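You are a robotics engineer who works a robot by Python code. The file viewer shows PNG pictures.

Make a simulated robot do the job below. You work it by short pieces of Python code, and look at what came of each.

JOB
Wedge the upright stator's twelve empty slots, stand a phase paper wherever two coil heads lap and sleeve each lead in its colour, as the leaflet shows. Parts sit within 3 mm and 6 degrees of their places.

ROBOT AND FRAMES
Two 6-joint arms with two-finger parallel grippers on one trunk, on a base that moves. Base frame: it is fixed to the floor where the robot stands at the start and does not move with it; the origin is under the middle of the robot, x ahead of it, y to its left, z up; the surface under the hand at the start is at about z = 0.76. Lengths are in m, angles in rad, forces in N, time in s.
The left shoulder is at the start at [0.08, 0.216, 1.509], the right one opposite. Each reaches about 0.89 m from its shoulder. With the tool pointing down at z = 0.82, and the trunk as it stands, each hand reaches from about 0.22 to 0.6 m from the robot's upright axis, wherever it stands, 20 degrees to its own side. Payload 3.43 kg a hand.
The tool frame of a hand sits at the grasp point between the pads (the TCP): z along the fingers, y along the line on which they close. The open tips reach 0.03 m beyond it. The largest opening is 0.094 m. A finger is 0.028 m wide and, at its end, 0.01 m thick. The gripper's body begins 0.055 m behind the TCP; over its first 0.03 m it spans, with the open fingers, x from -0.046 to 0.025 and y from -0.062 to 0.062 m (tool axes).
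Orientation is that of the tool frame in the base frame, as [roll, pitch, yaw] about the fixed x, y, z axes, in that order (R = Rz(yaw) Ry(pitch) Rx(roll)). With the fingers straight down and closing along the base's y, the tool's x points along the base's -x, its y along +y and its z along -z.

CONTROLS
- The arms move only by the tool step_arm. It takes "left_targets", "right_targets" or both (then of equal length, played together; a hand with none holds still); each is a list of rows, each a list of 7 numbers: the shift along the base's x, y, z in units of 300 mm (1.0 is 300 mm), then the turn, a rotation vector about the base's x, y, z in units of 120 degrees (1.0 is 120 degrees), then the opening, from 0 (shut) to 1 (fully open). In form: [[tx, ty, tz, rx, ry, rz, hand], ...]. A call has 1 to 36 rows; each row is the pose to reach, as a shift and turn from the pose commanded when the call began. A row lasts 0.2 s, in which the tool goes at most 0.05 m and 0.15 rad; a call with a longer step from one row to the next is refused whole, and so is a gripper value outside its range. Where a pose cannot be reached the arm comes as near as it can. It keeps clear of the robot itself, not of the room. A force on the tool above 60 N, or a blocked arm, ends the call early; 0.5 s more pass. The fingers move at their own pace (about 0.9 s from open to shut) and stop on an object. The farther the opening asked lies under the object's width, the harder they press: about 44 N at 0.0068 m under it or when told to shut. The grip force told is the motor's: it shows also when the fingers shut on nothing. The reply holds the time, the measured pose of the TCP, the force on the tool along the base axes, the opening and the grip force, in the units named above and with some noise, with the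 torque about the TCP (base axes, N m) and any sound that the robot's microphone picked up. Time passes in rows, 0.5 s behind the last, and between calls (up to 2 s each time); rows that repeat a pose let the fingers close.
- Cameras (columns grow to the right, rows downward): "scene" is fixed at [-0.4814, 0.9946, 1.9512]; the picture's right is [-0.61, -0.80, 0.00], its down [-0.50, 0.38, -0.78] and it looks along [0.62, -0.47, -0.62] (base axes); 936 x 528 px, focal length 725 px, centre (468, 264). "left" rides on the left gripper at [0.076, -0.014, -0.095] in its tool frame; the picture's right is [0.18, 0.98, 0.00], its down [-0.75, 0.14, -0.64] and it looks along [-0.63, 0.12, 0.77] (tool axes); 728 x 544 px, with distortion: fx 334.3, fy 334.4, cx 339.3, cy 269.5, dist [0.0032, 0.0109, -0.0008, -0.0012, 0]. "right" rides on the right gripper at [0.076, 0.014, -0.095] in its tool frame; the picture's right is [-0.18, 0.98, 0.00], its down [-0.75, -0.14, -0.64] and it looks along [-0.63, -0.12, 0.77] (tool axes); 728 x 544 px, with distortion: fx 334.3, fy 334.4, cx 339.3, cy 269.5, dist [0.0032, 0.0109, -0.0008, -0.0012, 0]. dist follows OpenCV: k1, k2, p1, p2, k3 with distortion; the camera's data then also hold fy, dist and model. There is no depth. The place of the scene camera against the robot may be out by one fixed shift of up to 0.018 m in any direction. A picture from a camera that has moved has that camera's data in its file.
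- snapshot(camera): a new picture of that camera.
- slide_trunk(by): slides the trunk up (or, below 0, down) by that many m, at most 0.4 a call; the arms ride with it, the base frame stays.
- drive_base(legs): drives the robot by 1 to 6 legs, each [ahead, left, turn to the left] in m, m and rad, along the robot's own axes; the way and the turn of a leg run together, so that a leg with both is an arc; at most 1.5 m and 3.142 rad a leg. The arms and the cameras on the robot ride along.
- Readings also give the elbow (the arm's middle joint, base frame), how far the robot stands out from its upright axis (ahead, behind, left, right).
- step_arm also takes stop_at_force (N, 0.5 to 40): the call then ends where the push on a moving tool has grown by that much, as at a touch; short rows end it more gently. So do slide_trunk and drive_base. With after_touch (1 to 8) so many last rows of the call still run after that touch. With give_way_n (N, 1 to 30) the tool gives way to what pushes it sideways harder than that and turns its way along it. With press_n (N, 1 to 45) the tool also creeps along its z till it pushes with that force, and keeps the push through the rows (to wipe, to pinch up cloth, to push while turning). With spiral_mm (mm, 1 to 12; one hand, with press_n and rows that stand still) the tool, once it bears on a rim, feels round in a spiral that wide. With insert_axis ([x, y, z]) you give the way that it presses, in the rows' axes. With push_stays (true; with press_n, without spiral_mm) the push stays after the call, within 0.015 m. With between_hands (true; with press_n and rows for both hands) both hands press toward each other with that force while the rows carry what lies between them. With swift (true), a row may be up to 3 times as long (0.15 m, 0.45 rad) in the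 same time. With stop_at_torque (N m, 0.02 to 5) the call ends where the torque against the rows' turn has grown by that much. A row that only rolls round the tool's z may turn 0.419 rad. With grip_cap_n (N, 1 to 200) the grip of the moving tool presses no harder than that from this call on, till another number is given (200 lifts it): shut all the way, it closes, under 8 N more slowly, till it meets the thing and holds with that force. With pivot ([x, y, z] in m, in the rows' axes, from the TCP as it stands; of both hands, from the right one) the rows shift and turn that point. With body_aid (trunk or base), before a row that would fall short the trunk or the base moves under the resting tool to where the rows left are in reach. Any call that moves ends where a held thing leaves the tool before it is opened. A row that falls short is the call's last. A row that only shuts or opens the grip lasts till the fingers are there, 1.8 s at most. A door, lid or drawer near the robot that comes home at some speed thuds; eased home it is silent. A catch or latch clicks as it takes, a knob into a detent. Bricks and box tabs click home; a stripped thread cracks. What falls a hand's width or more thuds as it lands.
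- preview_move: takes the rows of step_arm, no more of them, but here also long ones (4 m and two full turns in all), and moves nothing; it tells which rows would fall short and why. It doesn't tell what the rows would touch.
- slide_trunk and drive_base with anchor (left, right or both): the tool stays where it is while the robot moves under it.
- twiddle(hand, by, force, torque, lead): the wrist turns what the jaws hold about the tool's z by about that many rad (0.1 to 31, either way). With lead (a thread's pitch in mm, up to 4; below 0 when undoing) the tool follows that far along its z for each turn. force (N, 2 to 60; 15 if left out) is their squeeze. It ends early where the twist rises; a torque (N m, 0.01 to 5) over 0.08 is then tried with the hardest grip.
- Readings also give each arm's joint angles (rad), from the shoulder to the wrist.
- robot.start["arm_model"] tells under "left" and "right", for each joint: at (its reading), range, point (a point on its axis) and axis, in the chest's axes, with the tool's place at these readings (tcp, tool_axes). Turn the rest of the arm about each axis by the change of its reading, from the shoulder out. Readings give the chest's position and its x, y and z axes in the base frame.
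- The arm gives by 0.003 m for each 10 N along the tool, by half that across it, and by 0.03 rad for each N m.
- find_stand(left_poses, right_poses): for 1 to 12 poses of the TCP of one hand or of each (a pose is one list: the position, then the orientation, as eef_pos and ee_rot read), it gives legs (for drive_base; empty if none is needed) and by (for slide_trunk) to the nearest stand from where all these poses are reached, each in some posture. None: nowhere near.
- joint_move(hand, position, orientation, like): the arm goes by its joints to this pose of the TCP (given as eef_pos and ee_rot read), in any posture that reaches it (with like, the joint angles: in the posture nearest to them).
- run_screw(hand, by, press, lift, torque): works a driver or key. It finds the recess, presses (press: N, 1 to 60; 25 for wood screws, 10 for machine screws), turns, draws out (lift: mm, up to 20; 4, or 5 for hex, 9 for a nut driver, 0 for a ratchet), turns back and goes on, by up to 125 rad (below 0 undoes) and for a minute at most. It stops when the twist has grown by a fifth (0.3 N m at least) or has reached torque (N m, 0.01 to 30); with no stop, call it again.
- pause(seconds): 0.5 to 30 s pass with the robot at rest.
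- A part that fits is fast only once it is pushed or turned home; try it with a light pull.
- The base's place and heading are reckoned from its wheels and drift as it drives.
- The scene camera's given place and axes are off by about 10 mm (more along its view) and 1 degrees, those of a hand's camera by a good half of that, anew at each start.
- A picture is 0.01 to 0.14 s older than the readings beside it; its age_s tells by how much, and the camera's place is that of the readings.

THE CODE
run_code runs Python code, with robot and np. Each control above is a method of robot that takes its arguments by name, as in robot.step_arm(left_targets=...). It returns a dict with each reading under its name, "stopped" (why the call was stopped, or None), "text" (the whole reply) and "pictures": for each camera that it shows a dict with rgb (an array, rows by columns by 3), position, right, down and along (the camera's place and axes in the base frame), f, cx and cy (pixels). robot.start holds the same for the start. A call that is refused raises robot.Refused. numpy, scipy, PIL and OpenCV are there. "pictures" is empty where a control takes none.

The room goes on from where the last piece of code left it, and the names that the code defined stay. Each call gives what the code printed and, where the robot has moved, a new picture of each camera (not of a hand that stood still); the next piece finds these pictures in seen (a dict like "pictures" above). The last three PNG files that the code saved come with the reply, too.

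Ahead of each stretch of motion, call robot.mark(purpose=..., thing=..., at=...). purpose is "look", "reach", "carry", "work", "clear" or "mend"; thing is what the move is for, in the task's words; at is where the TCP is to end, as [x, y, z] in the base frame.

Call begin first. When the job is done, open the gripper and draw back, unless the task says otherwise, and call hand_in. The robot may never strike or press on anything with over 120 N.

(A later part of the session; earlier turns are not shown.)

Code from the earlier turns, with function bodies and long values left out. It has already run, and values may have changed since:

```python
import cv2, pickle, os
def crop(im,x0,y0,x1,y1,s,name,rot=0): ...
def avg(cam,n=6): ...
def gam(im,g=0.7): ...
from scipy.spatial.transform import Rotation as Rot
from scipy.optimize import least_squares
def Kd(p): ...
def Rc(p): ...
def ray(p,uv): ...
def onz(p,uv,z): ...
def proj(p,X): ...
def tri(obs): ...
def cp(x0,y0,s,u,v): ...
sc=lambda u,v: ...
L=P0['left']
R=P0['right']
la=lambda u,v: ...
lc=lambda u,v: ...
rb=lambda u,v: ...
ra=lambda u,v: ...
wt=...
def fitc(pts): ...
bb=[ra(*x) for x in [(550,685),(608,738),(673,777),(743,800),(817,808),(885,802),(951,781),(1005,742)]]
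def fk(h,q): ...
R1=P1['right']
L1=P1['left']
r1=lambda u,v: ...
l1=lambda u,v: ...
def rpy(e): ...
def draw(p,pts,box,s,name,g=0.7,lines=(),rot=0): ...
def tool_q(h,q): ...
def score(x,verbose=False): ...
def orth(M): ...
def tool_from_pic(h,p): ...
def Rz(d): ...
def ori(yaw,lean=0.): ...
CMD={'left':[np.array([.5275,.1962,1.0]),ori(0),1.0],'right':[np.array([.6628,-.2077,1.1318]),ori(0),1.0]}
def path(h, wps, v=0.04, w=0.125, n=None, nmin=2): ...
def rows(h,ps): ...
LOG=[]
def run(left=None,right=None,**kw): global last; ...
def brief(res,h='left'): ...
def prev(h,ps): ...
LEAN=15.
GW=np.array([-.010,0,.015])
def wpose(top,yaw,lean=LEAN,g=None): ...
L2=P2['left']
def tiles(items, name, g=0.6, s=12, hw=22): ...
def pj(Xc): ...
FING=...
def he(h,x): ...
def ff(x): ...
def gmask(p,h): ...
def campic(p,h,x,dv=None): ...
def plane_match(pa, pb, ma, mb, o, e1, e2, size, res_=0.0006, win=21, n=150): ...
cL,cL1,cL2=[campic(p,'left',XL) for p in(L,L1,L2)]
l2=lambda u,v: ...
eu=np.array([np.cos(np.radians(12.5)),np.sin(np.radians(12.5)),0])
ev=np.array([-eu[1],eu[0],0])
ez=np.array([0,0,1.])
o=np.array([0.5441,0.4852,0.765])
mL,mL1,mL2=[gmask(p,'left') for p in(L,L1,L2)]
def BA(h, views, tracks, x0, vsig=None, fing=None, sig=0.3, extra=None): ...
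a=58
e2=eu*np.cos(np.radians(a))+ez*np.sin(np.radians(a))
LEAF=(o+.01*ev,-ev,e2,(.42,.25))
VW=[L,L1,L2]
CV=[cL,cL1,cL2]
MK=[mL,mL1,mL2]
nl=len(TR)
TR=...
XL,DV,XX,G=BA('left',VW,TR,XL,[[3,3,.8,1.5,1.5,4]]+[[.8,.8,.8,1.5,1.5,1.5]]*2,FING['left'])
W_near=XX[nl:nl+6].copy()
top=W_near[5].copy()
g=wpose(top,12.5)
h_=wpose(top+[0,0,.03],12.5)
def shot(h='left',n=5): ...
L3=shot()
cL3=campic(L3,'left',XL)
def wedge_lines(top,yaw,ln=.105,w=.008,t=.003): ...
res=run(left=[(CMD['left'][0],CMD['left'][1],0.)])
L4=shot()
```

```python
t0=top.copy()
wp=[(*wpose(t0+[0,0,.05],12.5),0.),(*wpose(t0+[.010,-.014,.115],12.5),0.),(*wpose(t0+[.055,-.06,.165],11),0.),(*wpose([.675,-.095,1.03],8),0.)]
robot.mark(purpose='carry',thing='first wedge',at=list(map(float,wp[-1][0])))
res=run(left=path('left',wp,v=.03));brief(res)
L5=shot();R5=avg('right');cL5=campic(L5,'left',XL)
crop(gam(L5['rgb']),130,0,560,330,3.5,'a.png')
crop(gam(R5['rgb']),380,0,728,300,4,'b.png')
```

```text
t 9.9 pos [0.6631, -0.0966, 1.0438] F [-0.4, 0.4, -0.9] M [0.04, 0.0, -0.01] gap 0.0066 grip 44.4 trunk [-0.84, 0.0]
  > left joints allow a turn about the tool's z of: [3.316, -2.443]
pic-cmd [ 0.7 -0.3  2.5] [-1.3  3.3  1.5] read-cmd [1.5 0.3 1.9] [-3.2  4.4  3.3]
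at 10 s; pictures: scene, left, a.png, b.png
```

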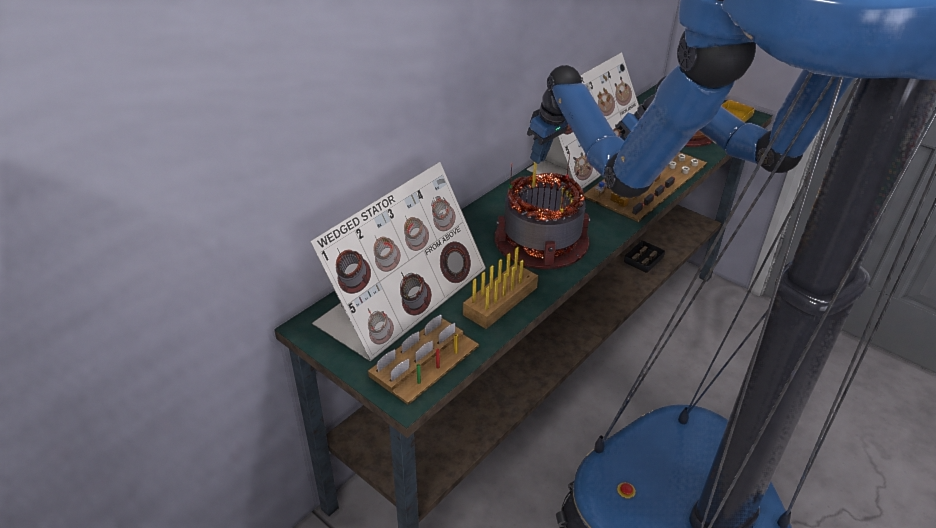

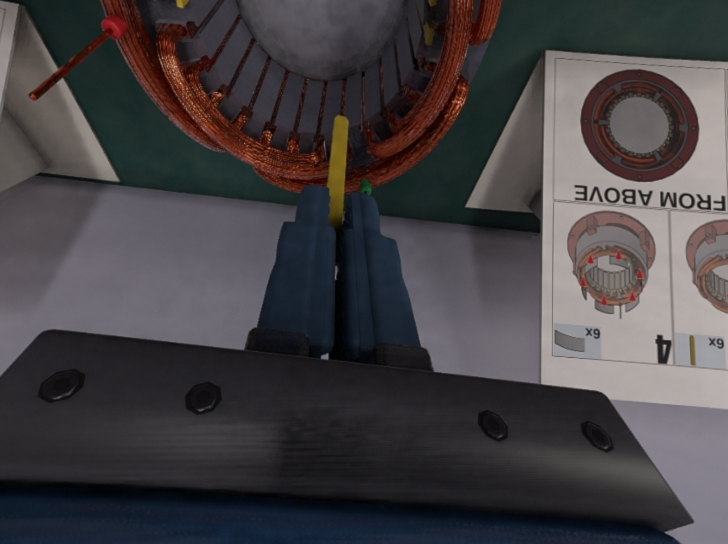

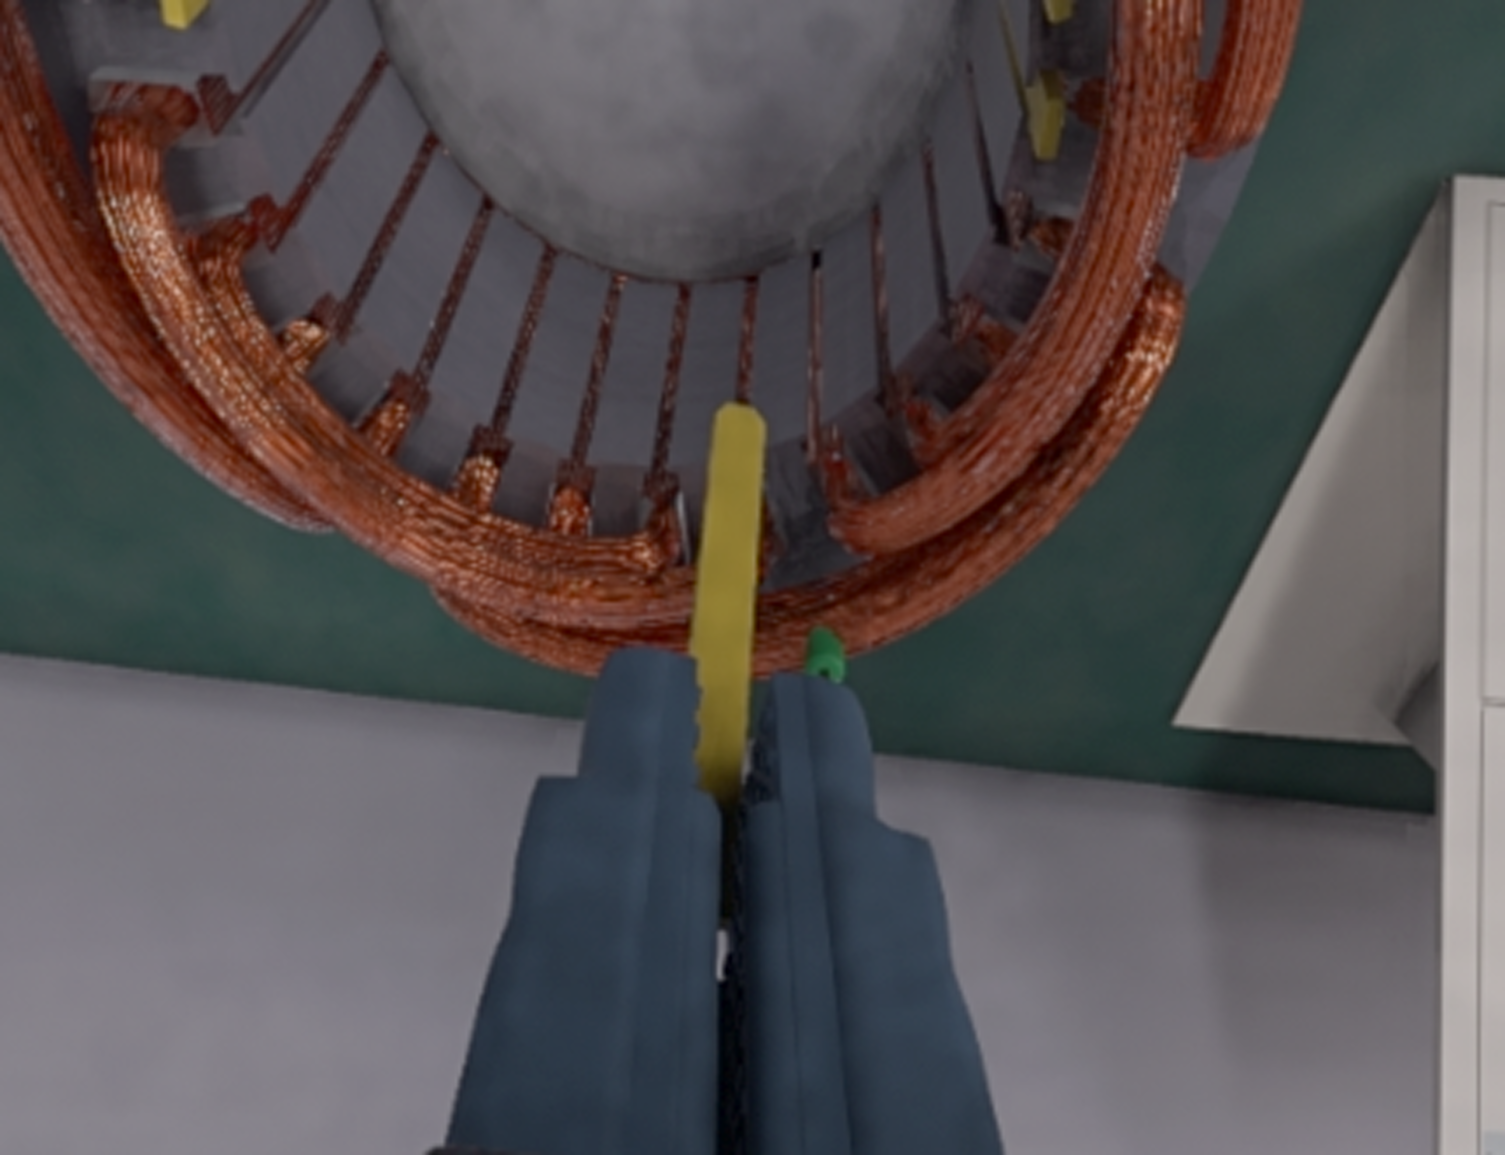

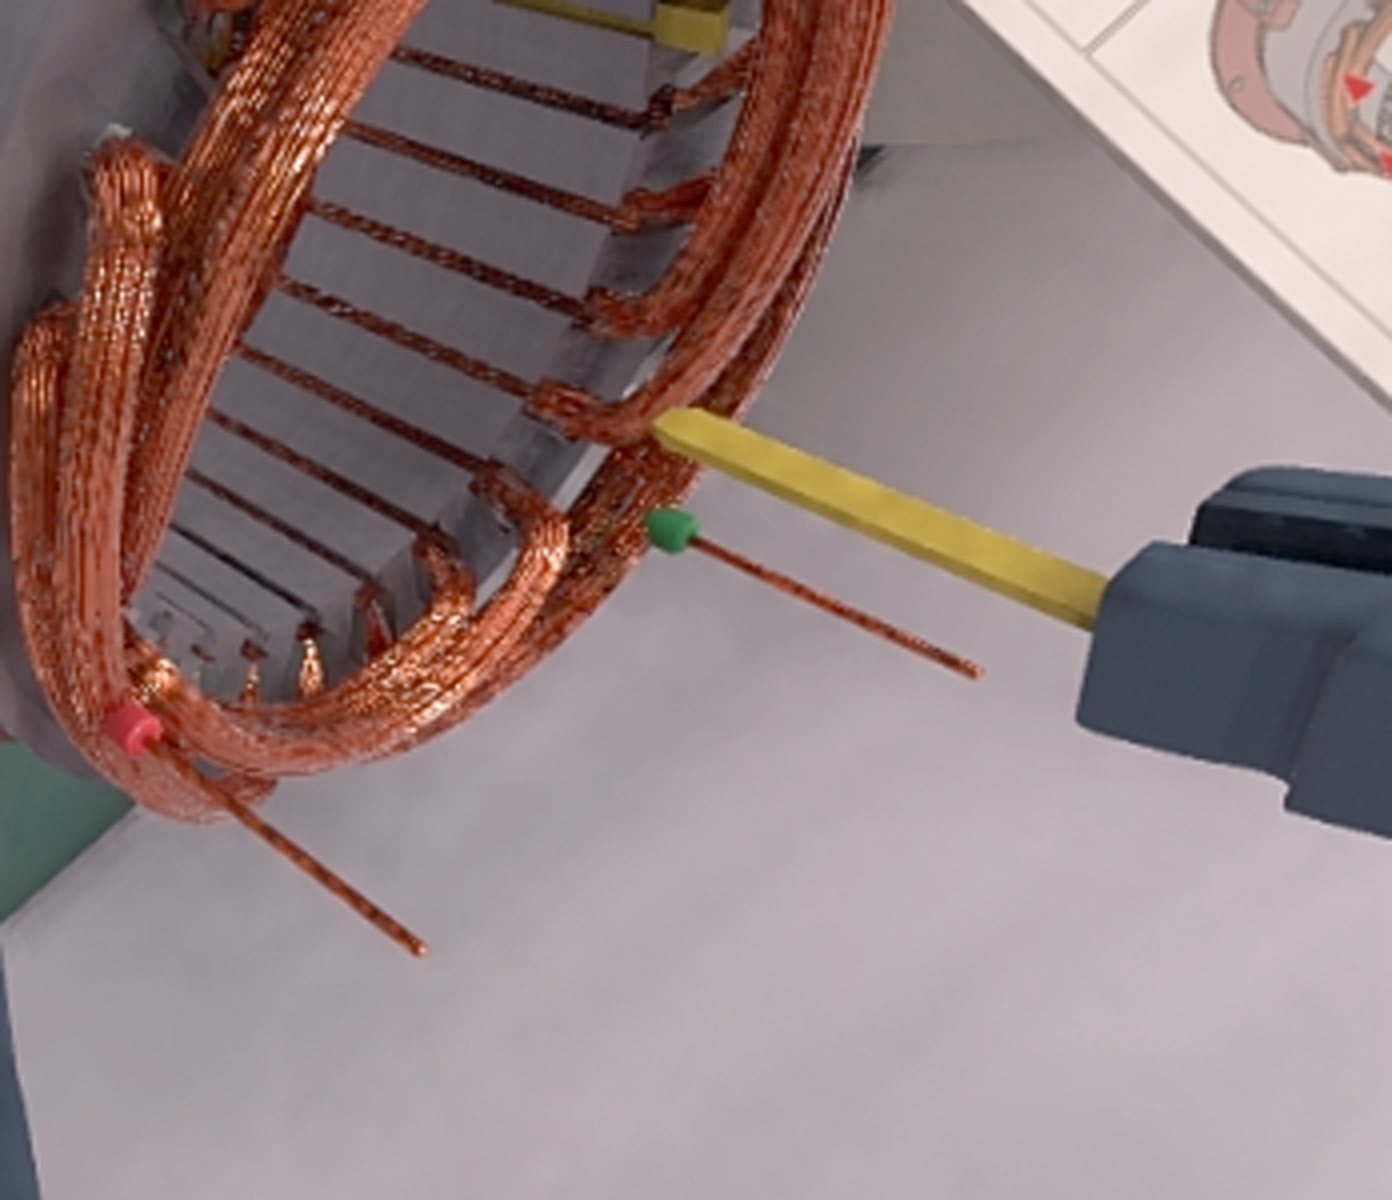

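```python
L5=dict(L5);L5['rgb']=avg('left',12)['rgb'];R5=avg('right',12)
tiles([(L5,(200,45)),(L5,(235,100)),(L5,(282,132)),(L5,(328,130)),(L5,(378,120)),(L5,(418,55))],'a.png',0.6,11,23)
tiles([(R5,(545,28)),(R5,(528,70)),(R5,(508,108)),(R5,(478,143)),(R5,(436,160)),(R5,(555,110))],'b.png',0.7,11,23)
```

```text
at 10 s; pictures: a.png, b.png
```

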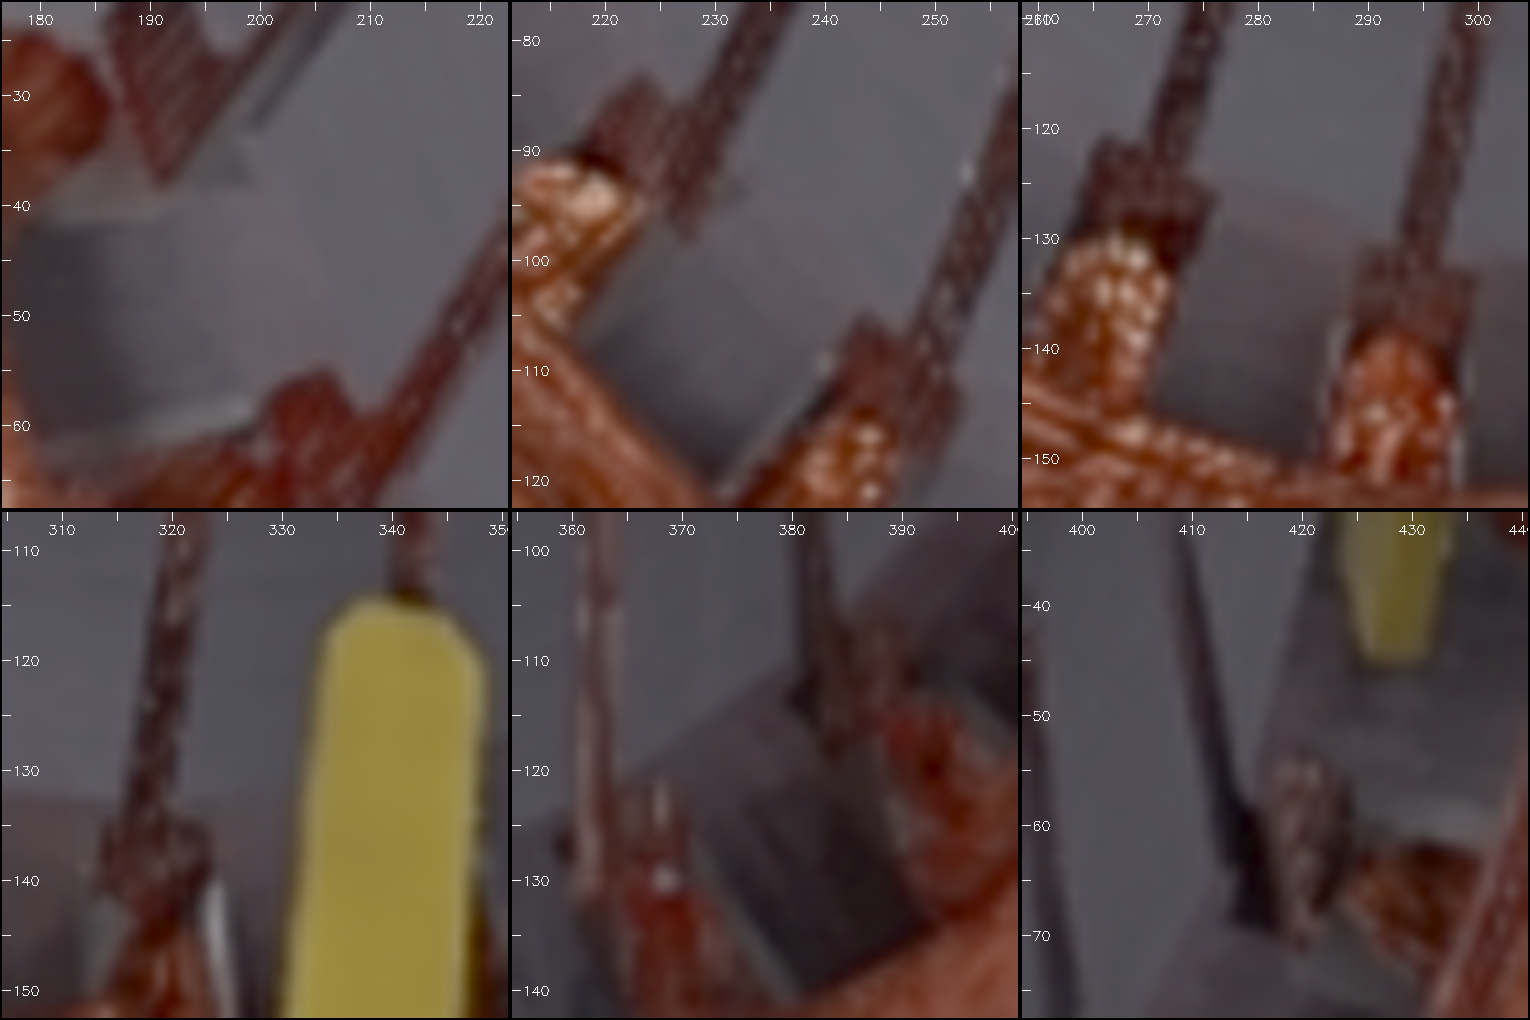

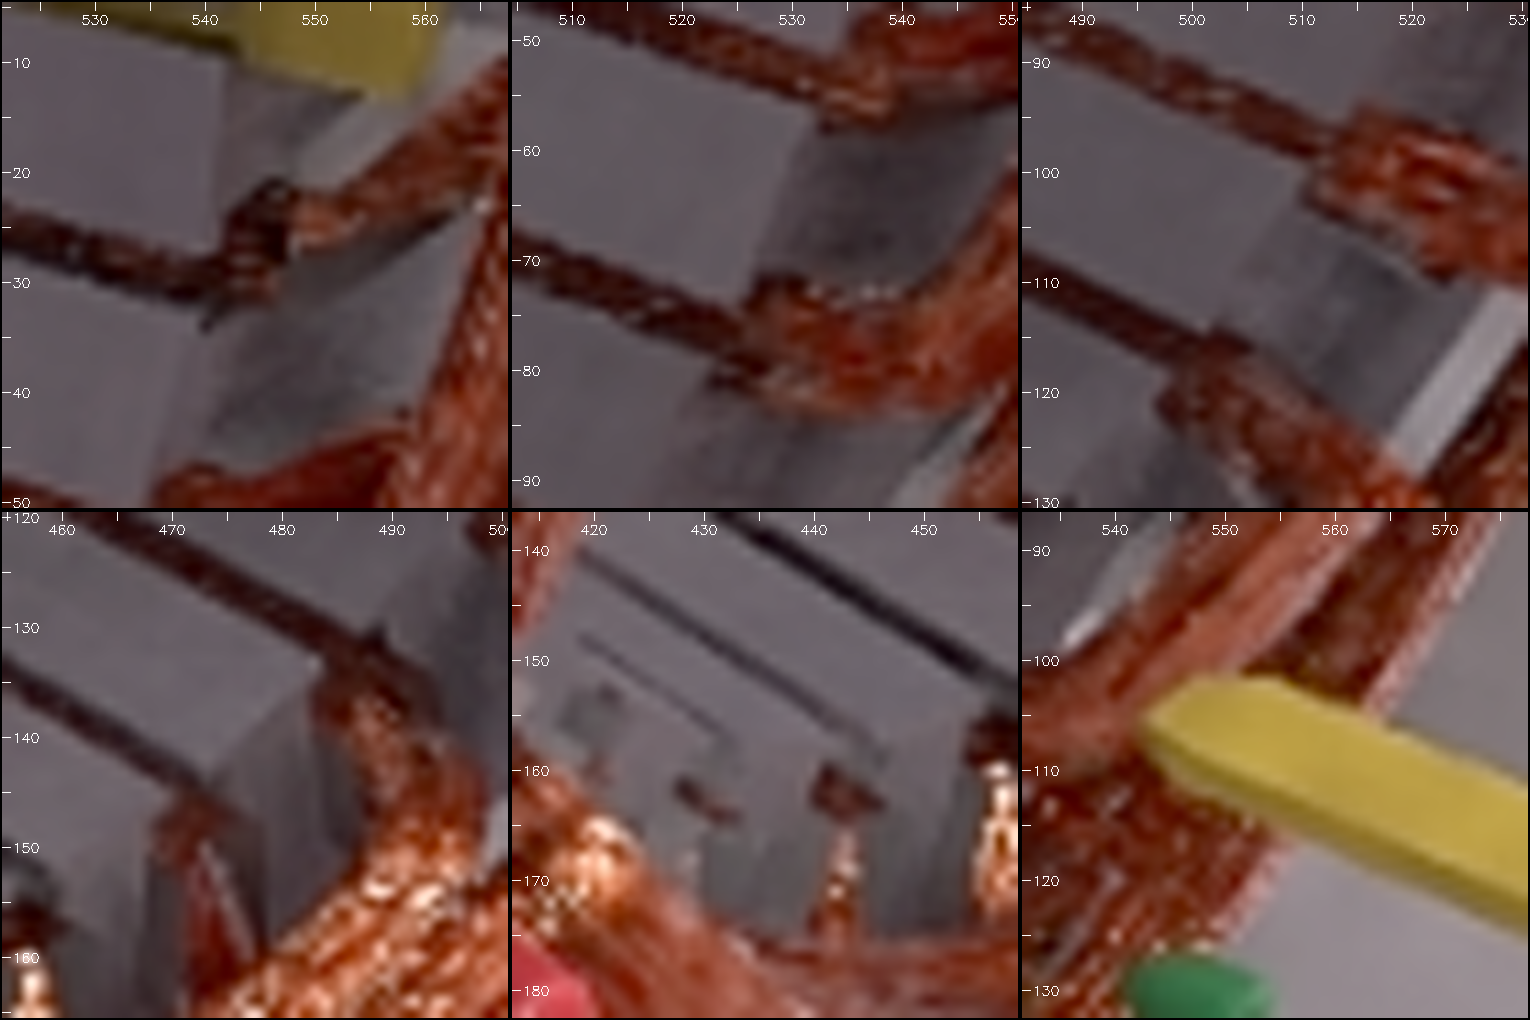

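```python
l5=lambda u,v:cp(130,0,3.5,u,v); r5=lambda u,v:cp(380,0,4,u,v)
MN=['cx','cy','zt','H','Rb','Rw','hw','phi','Rl','hl','hc','Rm']
M=dict(cx=660.,cy=-117.,zt=872.,H=82.,Rb=66.5,Rw=70.,hw=14.,phi=5.6,Rl=97.,hl=108.,hc=41.,Rm=70.5)
def cyl(M,k,r,z,t=0.):
    a=np.radians(M['phi']+15*np.asarray(k,float));r=np.asarray(r,float);t=np.asarray(t,float)
    return np.stack(np.broadcast_arrays(M['cx']+r*np.cos(a)-t*np.sin(a),M['cy']+r*np.sin(a)+t*np.cos(a),M['zt']+np.asarray(z,float)),-1)/1000
def feat(M,kind,k):
    if kind=='bot': return cyl(M,k,M['Rb']+.3,-M['H'])
    if kind=='top': return cyl(M,k,M['Rb']+.3,0)
    if kind=='mouth': return cyl(M,k,M['Rm'],0)
    if kind=='w': return cyl(M,k,M['Rw'],M['hw'])
    if kind=='tip': return cyl(M,k,M['Rl'],M['hl'])
    if kind=='col': return cyl(M,k,M['Rl'],M['hc'])
KG,KR,KY=2.5,-5.5,10.5
OB={}
OB['R']=[('w',-6-i,u) for i,u in enumerate(wt[:9])]+[('bot',k,u) for k,u in zip(range(-5,3),bb)]+[('tip',KG,ra(1130,1303)),('tip',KR,ra(95,1208)),('tip',KY,ra(567,321)),('col',KG,ra(1131,1066)),('col',KR,ra(236,975)),('col',KY,ra(671,186))]
OB['R1']=[('w',-6,r1(303,585)),('w',-7,r1(291,451)),('w',-8,r1(311,308)),('w',-9,r1(364,162)),('w',7,r1(1243,149)),('bot',-1,r1(603,731)),('bot',0,r1(685,716)),('bot',1,r1(768,681)),('bot',2,r1(846,622)),('bot',3,r1(917,543)),('bot',4,r1(973,448)),('bot',5,r1(1010,342)),('bot',6,r1(1017,228)),
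  ('tip',KG,r1(1408,1092)),('tip',KR,r1(162,940)),('col',KG,r1(1212,902)),('col',KR,r1(168,765)),('mouth',-1,r1(670,892)),('mouth',2,r1(990,778)),('mouth',6,r1(1226,281))]
OB['L5']=[('bot',k,l5(*u)) for k,u in zip(range(-4,7),[(385,55),(433,137),(487,200),(551,247),(620,277),(686,284),(752,277),(817,252),(877,205),(927,143),(968,62)])]+[('mouth',-3,(224.5,90.5)),('mouth',-2,(245.8,112)),('mouth',-1,(269.8,125.7)),('mouth',0,(293.8,135)),('mouth',1,(318,137.5)),('mouth',6,(419.8,62)),('mouth',-5,(190.5,29.5)),('tip',KR,(32,96.5)),('col',KG,l5(826,668)),('w',7,(428.3,39.3))]
OB['R5']=[('mouth',6,(544.3,26.5)),('mouth',5,(536,52.5)),('mouth',4,(527,76)),('mouth',3,(514.8,99)),('mouth',2,(501.3,119.2)),('mouth',1,(487.3,134.5)),('mouth',0,(472.3,147.3)),('mouth',-2,(442.6,161.8)),('tip',KG,r5(979,672)),('tip',KR,r5(421,950)),('col',KG,r5(690,537)),('col',KR,r5(147,734))]
FING['right']=[((.014,-.04695,.03),ra(505,908)),((.014,.04695,.03),(455,174.5))]
SV={'R':('right',R,[3,3,1,1.5,1.5,4]),'R1':('right',R1,[1,1,1,2,2,2]),'R5':('right',R5,[1,1,1,2,2,2]),'L5':('left',L5,[1,1,1,2,2,2])}
XR=np.zeros(6)
def fitM(M,OB,SV,LN=None,free=MN):
    names=list(SV);nv=len(names)
    def un(z):
        m=dict(M);m.update({k:z[i] for i,k in enumerate(free)});n=len(free)
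        X={'left':z[n:n+6],'right':z[n+6:n+12]};dv=z[n+12:].reshape(nv,6)
        return m,X,dv,{nm:campic(SV[nm][1],SV[nm][0],X[SV[nm][0]],dv[i]) for i,nm in enumerate(names)}
    def f(z,sep=False):
        m,X,dv,cv=un(z);out={}
        for nm in names:
            c=cv[nm];Rm=np.array([c['right'],c['down'],c['along']]).T
            if nm in OB:
                P=np.array([feat(m,a,k) for a,k,u in OB[nm]]);out[nm]=((pj((P-c['position'])@Rm)-np.array([u for a,k,u in OB[nm]]))/.5).ravel()
            if LN and nm in LN:
                k,dr,zz,t,uv,n,sg=LN[nm];out[nm+'ln']=((pj((cyl(m,k,m['Rb']+dr,zz,t)-c['position'])@Rm)-uv)*n).sum(1)/sg
        out['pl']=(X['left']-XL)/[.8,.5,1,3,6,2.3];out['pr']=X['right']/[5,5,7,9,9,9];out['dv']=(dv/np.array([SV[nm][2] for nm in names])).ravel()
        return out if sep else np.concatenate(list(out.values()))
    z0=np.r_[[M[k] for k in free],XL,XR,np.zeros(6*nv)]
    s=least_squares(f,z0,loss='soft_l1',f_scale=2,x_scale=1.,diff_step=None);m,X,dv,cv=un(s.x)
    sd=np.sqrt(np.diag(np.linalg.inv(s.jac.T@s.jac)))
    print({k:(round(float(m[k]),2),round(float(sd[i]),2)) for i,k in enumerate(free)});print(X['left'].round(1),X['right'].round(1));print(dv.round(1))
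    print({k:round(float(np.sqrt(np.mean(v**2))),2) for k,v in f(s.x,True).items()})
    return m,X,cv,f(s.x,True)
M,X_,cv,e=fitM(M,OB,SV)
for nm in OB: print(nm,[(o[0],o[1],tuple((x*.5).round(1))) for o,x in zip(OB[nm],e[nm].reshape(-1,2)) if np.abs(x).max()>1.6])
```

```text
{'cx': (656.92, 1.52), 'cy': (-124.43, 1.17), 'zt': (884.88, 2.05), 'H': (78.22, 1.12), 'Rb': (64.91, 0.64), 'Rw': (68.19, 0.63), 'hw': (13.32, 0.59), 'phi': (4.68, 0.18), 'Rl': (94.31, 0.86), 'hl': (104.49, 1.02), 'hc': (38.34, 0.54), 'Rm': (69.94, 0.66)}
[-5.8  3.2  6.2  5.5  6.3 -1.7] [ 5.1 -3.2 -7.7  4.9 -7.1  1.9]
[[ 0.7 -3.1  0.5  0.  -1.  -1.6]
 [-0.3  0.6 -0.7  1.2  1.2  0.4]
 [-0.1 -0.5  0.1 -1.5  0.4 -0.2]
 [ 0.3  0.3  0.1 -1.6 -0.3  0.3]]
{'R': 0.76, 'R1': 0.86, 'R5': 0.94, 'L5': 1.59, 'pl': 0.54, 'pr': 0.78, 'dv': 0.48}
R [('bot', -2, (np.float64(0.1), np.float64(0.8))), ('bot', -1, (np.float64(-0.1), np.float64(0.9))), ('bot', 2, (np.float64(0.5), np.float64(-0.9)))]
R1 [('bot', 6, (np.float64(0.8), np.float64(-0.2))), ('mouth', 2, (np.float64(-1.2), np.float64(-1.4)))]
L5 [('bot', 1, (np.float64(-0.2), np.float64(1.0))), ('bot', 5, (np.float64(-0.4), np.float64(-1.7))), ('bot', 6, (np.float64(-1.0), np.float64(-3.0))), ('mouth', 1, (np.float64(-0.3), np.float64(0.9))), ('mouth', 6, (np.float64(0.2), np.float64(1.6))), ('col', 2.5, (np.float64(-1.5), np.float64(0.7)))]
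R5 [('mouth', 5, (np.float64(1.1), np.float64(-0.4))), ('mouth', 2, (np.float64(-0.3), np.float64(-0.9)))]
at 10 s; pictures: none, as the robot has not moved
```

```python
def samp(im,uv):
    uv=np.asarray(uv,np.float32);sh=uv.shape[:-1];uv=uv.reshape(-1,1,2)
    out=np.concatenate([cv2.remap(im,uv[i:i+30000,:,0].copy(),uv[i:i+30000,:,1].copy(),cv2.INTER_CUBIC,borderMode=cv2.BORDER_CONSTANT) for i in range(0,len(uv),30000)])
    return out.reshape(sh+im.shape[2:])
def pc(c,X): return pj((np.asarray(X)-c['position'])@np.array([c['right'],c['down'],c['along']]).T)
def slot_lines(M,c,ks=range(-6,9),rng=4.0):
    im=c['rgb'].astype(np.float32);out=[]
    tt=np.arange(-rng-2.5,rng+2.51,.25)
    for k in ks:
        n3=cyl(M,k,1000,0)-cyl(M,k,0,0);v=c['position']-cyl(M,k,M['Rb'],-30)
        if -(v[:2]@n3[:2])/np.linalg.norm(v[:2])<.72: continue
        for z0 in np.arange(-M['H']+9,-7,9.):
            zz=z0+np.linspace(-4,4,9)
            uv=pc(c,cyl(M,k,M['Rb']+.8,zz[:,None],tt[None,:]))
            if uv.min()<2 or uv[...,0].max()>725: continue
            pr=samp(im,uv).mean(0);b=pr[:,2]
            bg=(b[:4].mean()+b[-4:].mean())/2
            edge=np.r_[pr[:4],pr[-4:]]
            if np.abs(edge[:,0]/edge[:,2]-1).max()>.2 or abs(b[:4].mean()-b[-4:].mean())>.18*bg or bg<25: continue
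            base=np.linspace(b[:4].mean(),b[-4:].mean(),len(b));d=1-b/base
            if d.max()<.25: continue
            w=np.clip(d-.35*d.max(),0,.3*d.max());tc=(w*tt).sum()/w.sum()
            if (w>0).sum()>22: continue
            p0=pc(c,cyl(M,k,M['Rb']+.8,z0,tc));dz=pc(c,cyl(M,k,M['Rb']+.8,z0+1,tc))-p0;n=np.array([-dz[1],dz[0]])/np.linalg.norm(dz)
            out.append((k,.8,z0,0.,p0,n,.3))
    return tuple(np.array(x) for x in zip(*out))
for it in range(2):
    LN={nm:slot_lines(M,cv[nm]) for nm in SV};print({k:len(v[0]) for k,v in LN.items()})
    OB['L5']=[o for o in OB['L5'] if not(o[0]=='bot' and o[1]>=5)]
    M,X_,cv,e=fitM(M,OB,SV,LN)
tipX,er=tri([(cv['L5'],(341.2,115.0)),(cv['R5'],(544.2,104.7))]);print(tipX,er)
t,Rm=cv['L5']['tool'];print('tip in tool',Rm.T@(tipX-t),'tool',t,CMD['left'][0])
print('expected',GW+.105*np.array([np.sin(np.radians(15)),0,np.cos(np.radians(15))]))
def mouth(M,k,z=0,r0=None,r1=None,w=4.4):
    r0=r0 or M['Rw']-1.8;r1=r1 or M['Rw']+1.8
    return cyl(M,k,[r0,r0,r1,r1,r0],z,[-w,w,w,-w,-w])
def ring(M,r,z,k0=-12,k1=12): return cyl(M,np.linspace(k0,k1,100),r,z)
for nm,box,fn in(('L5',(130,0,490,220),'a.png'),('R5',(380,0,620,220),'b.png')):
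    c=cv[nm];draw(c,[],box,4 if nm=='L5' else 6,fn,.6,[pc(c,mouth(M,k)) for k in range(-5,7)]+[pc(c,ring(M,76,22,-6,8)),pc(c,ring(M,M['Rb'],-M['H'],-4,7))])
```

```text
{'R': 52, 'R1': 70, 'R5': 44, 'L5': 62}
{'cx': (655.73, 1.47), 'cy': (-124.09, 1.11), 'zt': (884.8, 2.07), 'H': (78.07, 0.92), 'Rb': (64.3, 0.6), 'Rw': (68.05, 0.64), 'hw': (13.26, 0.56), 'phi': (4.79, 0.16), 'Rl': (94.09, 0.87), 'hl': (104.29, 1.02), 'hc': (38.31, 0.53), 'Rm': (69.75, 0.66)}
[-5.8  3.2  6.3  3.4  9.6 -0.6] [ 5.3 -3.1 -6.9  4.2 -5.2 -0.8]
[[ 0.3 -3.7  0.7  0.2 -1.3 -1.5]
 [-0.4  0.7 -0.8  0.6  1.2  0.6]
 [ 0.1 -0.5  0.  -1.   0.8 -0. ]
 [ 0.3  0.2  0.1 -0.7  0.2 -0.3]]
{'R': 0.73, 'Rln': 0.3, 'R1': 0.91, 'R1ln': 0.52, 'R5': 1.0, 'R5ln': 0.26, 'L5': 1.27, 'L5ln': 0.79, 'pl': 0.24, 'pr': 0.71, 'dv': 0.49}
{'R': 52, 'R1': 63, 'R5': 42, 'L5': 63}
{'cx': (655.81, 1.47), 'cy': (-124.15, 1.11), 'zt': (884.73, 2.07), 'H': (78.07, 0.91), 'Rb': (64.31, 0.6), 'Rw': (68.08, 0.64), 'hw': (13.26, 0.57), 'phi': (4.79, 0.16), 'Rl': (94.12, 0.87), 'hl': (104.33, 1.02), 'hc': (38.33, 0.53), 'Rm': (69.78, 0.66)}
[-5.8  3.2  6.3  3.6  9.5 -0.6] [ 5.3 -3.1 -7.   4.3 -5.3 -0.8]
[[ 0.2 -3.6  0.7  0.2 -1.3 -1.6]
 [-0.4  0.7 -0.8  0.5  1.2  0.6]
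 [ 0.1 -0.5 -0.  -1.   0.8  0. ]
 [ 0.3  0.2  0.1 -0.7  0.1 -0.3]]
{'R': 0.73, 'Rln': 0.31, 'R1': 0.91, 'R1ln': 0.55, 'R5': 1.0, 'R5ln': 0.27, 'L5': 1.27, 'L5ln': 0.76, 'pl': 0.25, 'pr': 0.72, 'dv': 0.48}
[ 0.6749 -0.0959  0.9288] [array([-0.7651,  0.9578]), array([ 0.1696, -0.9688])]
tip in tool [ 0.0176 -0.0005  0.115 ] tool [ 0.6626 -0.097   1.0444] [ 0.6616 -0.0969  1.0419]
expected [0.0172 0.     0.1164]
at 10 s; pictures: a.png, b.png
```

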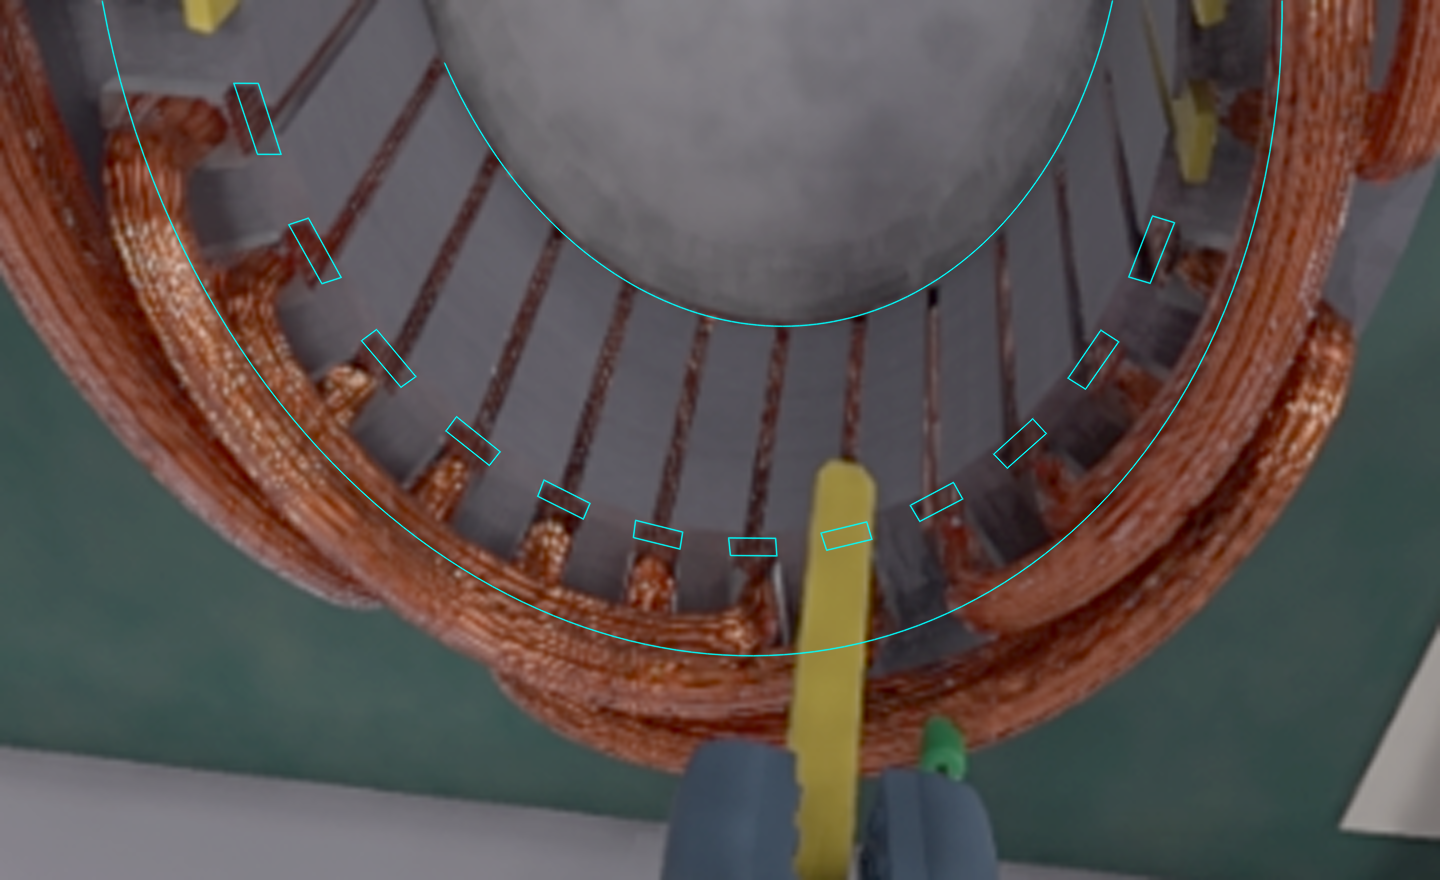

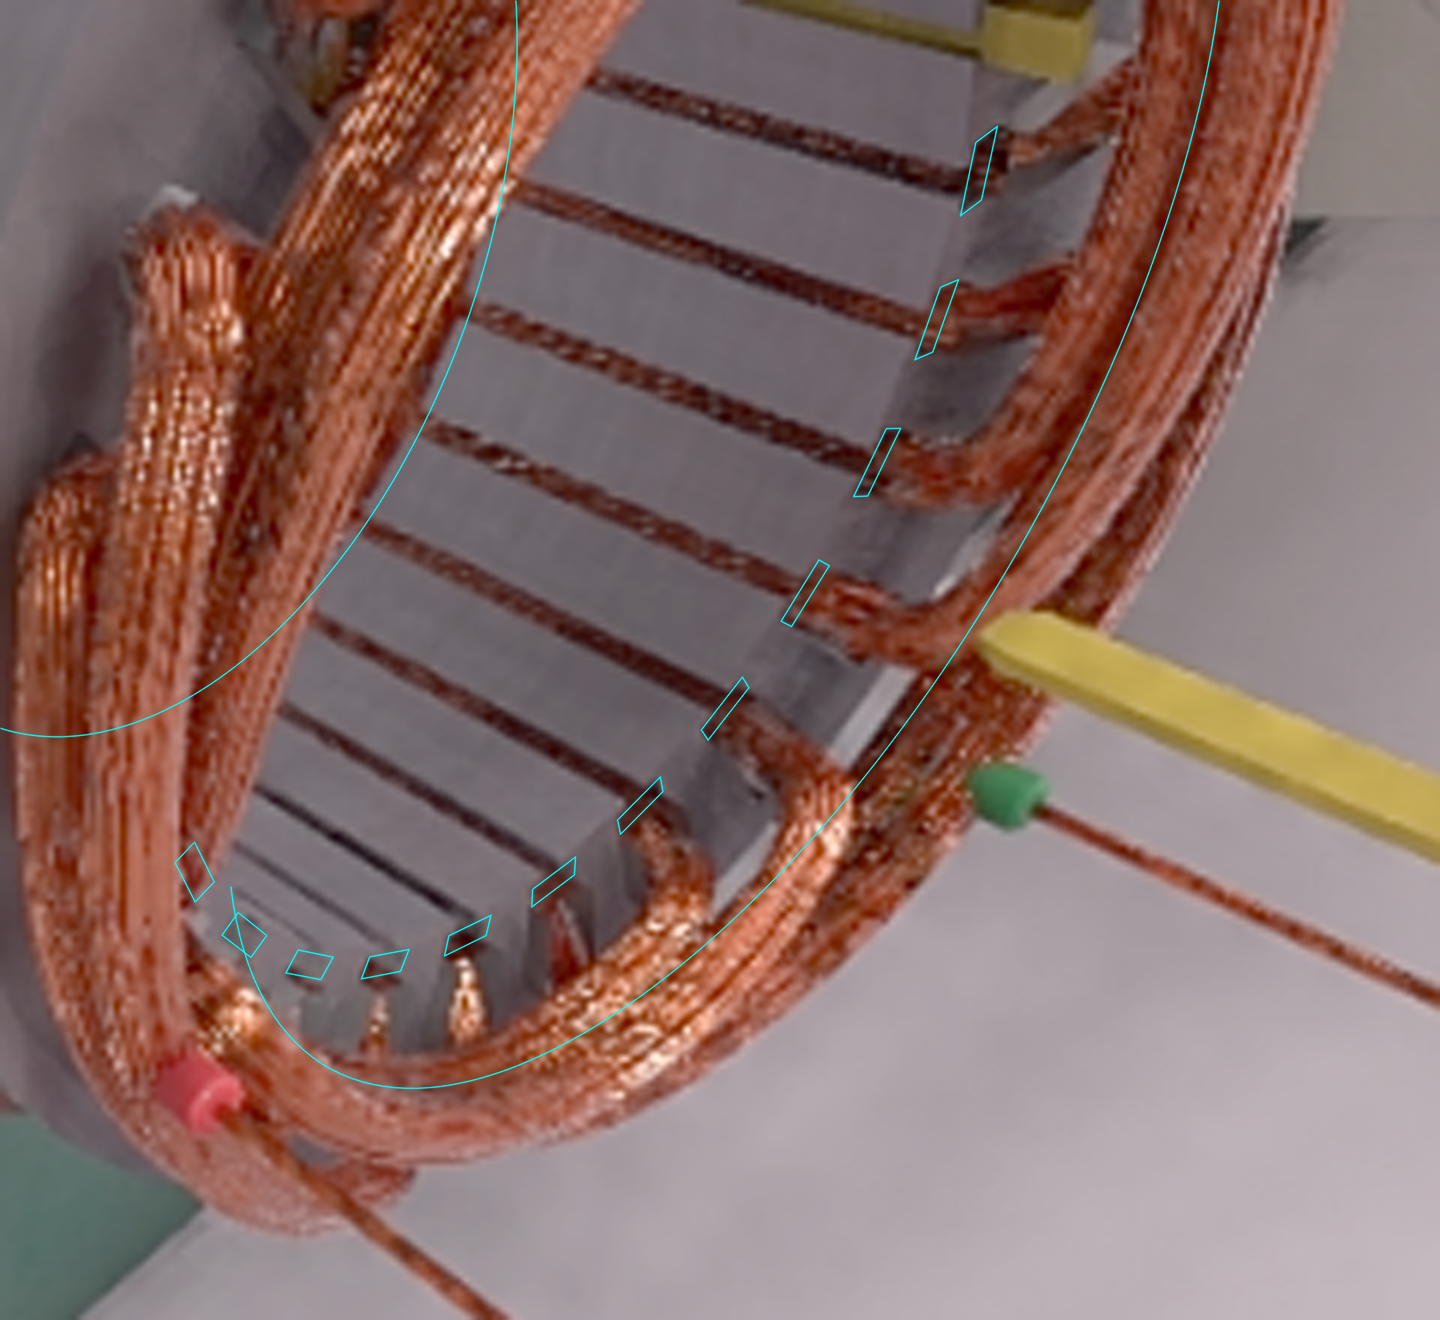

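```python
TIP=np.array([0.0176,-0.0005,0.115])
def tpose(tip,yaw,tipt,lean=LEAN):
    Rm=ori(yaw,lean);return np.array(tip)-Rm@tipt,Rm
off=CMD['left'][0]-cv['L5']['tool'][0]
k=0
p,Rm=tpose(cyl(M,k,M['Rw']+.3,7),M['phi']+15*k,TIP);p=p+off
p1,_=tpose(cyl(M,k,M['Rw']-4,24),M['phi']+15*k,TIP);p1=p1+off
robot.mark(purpose='carry',thing='first wedge',at=list(map(float,p)))
res=run(left=path('left',[(p1,Rm,0.),(p,Rm,0.)],v=.018));brief(res)
L6=shot(n=10);R6=avg('right',10)
SV['L6']=('left',L6,[1,1,1,2,2,2]);SV['R6']=('right',R6,[1,1,1,2,2,2])
XR=X_['right']*0
cL6=campic(L6,'left',X_['left']);cR6=campic(R6,'right',X_['right'])
draw(cL6,[],(170,0,530,220),4,'a.png',.6,[pc(cL6,mouth(M,k)) for k in range(-5,7)])
crop(gam(R6['rgb']),400,20,700,290,5,'b.png')
```

```text
t 11.4 pos [0.7128, -0.1189, 1.0058] F [-0.9, -0.3, 0.1] M [-0.04, 0.02, -0.01] gap 0.0066 grip 44.1 trunk [-0.84, 0.0]
  > left joints allow a turn about the tool's z of: [3.316, -2.618]
pic-cmd [ 2.8 -0.   0.6] [-0.8  3.3  2.7] read-cmd [2.6 0.  1. ] [-2.1  6.6  3.6]
at 11 s; pictures: scene, left, a.png, b.png
```

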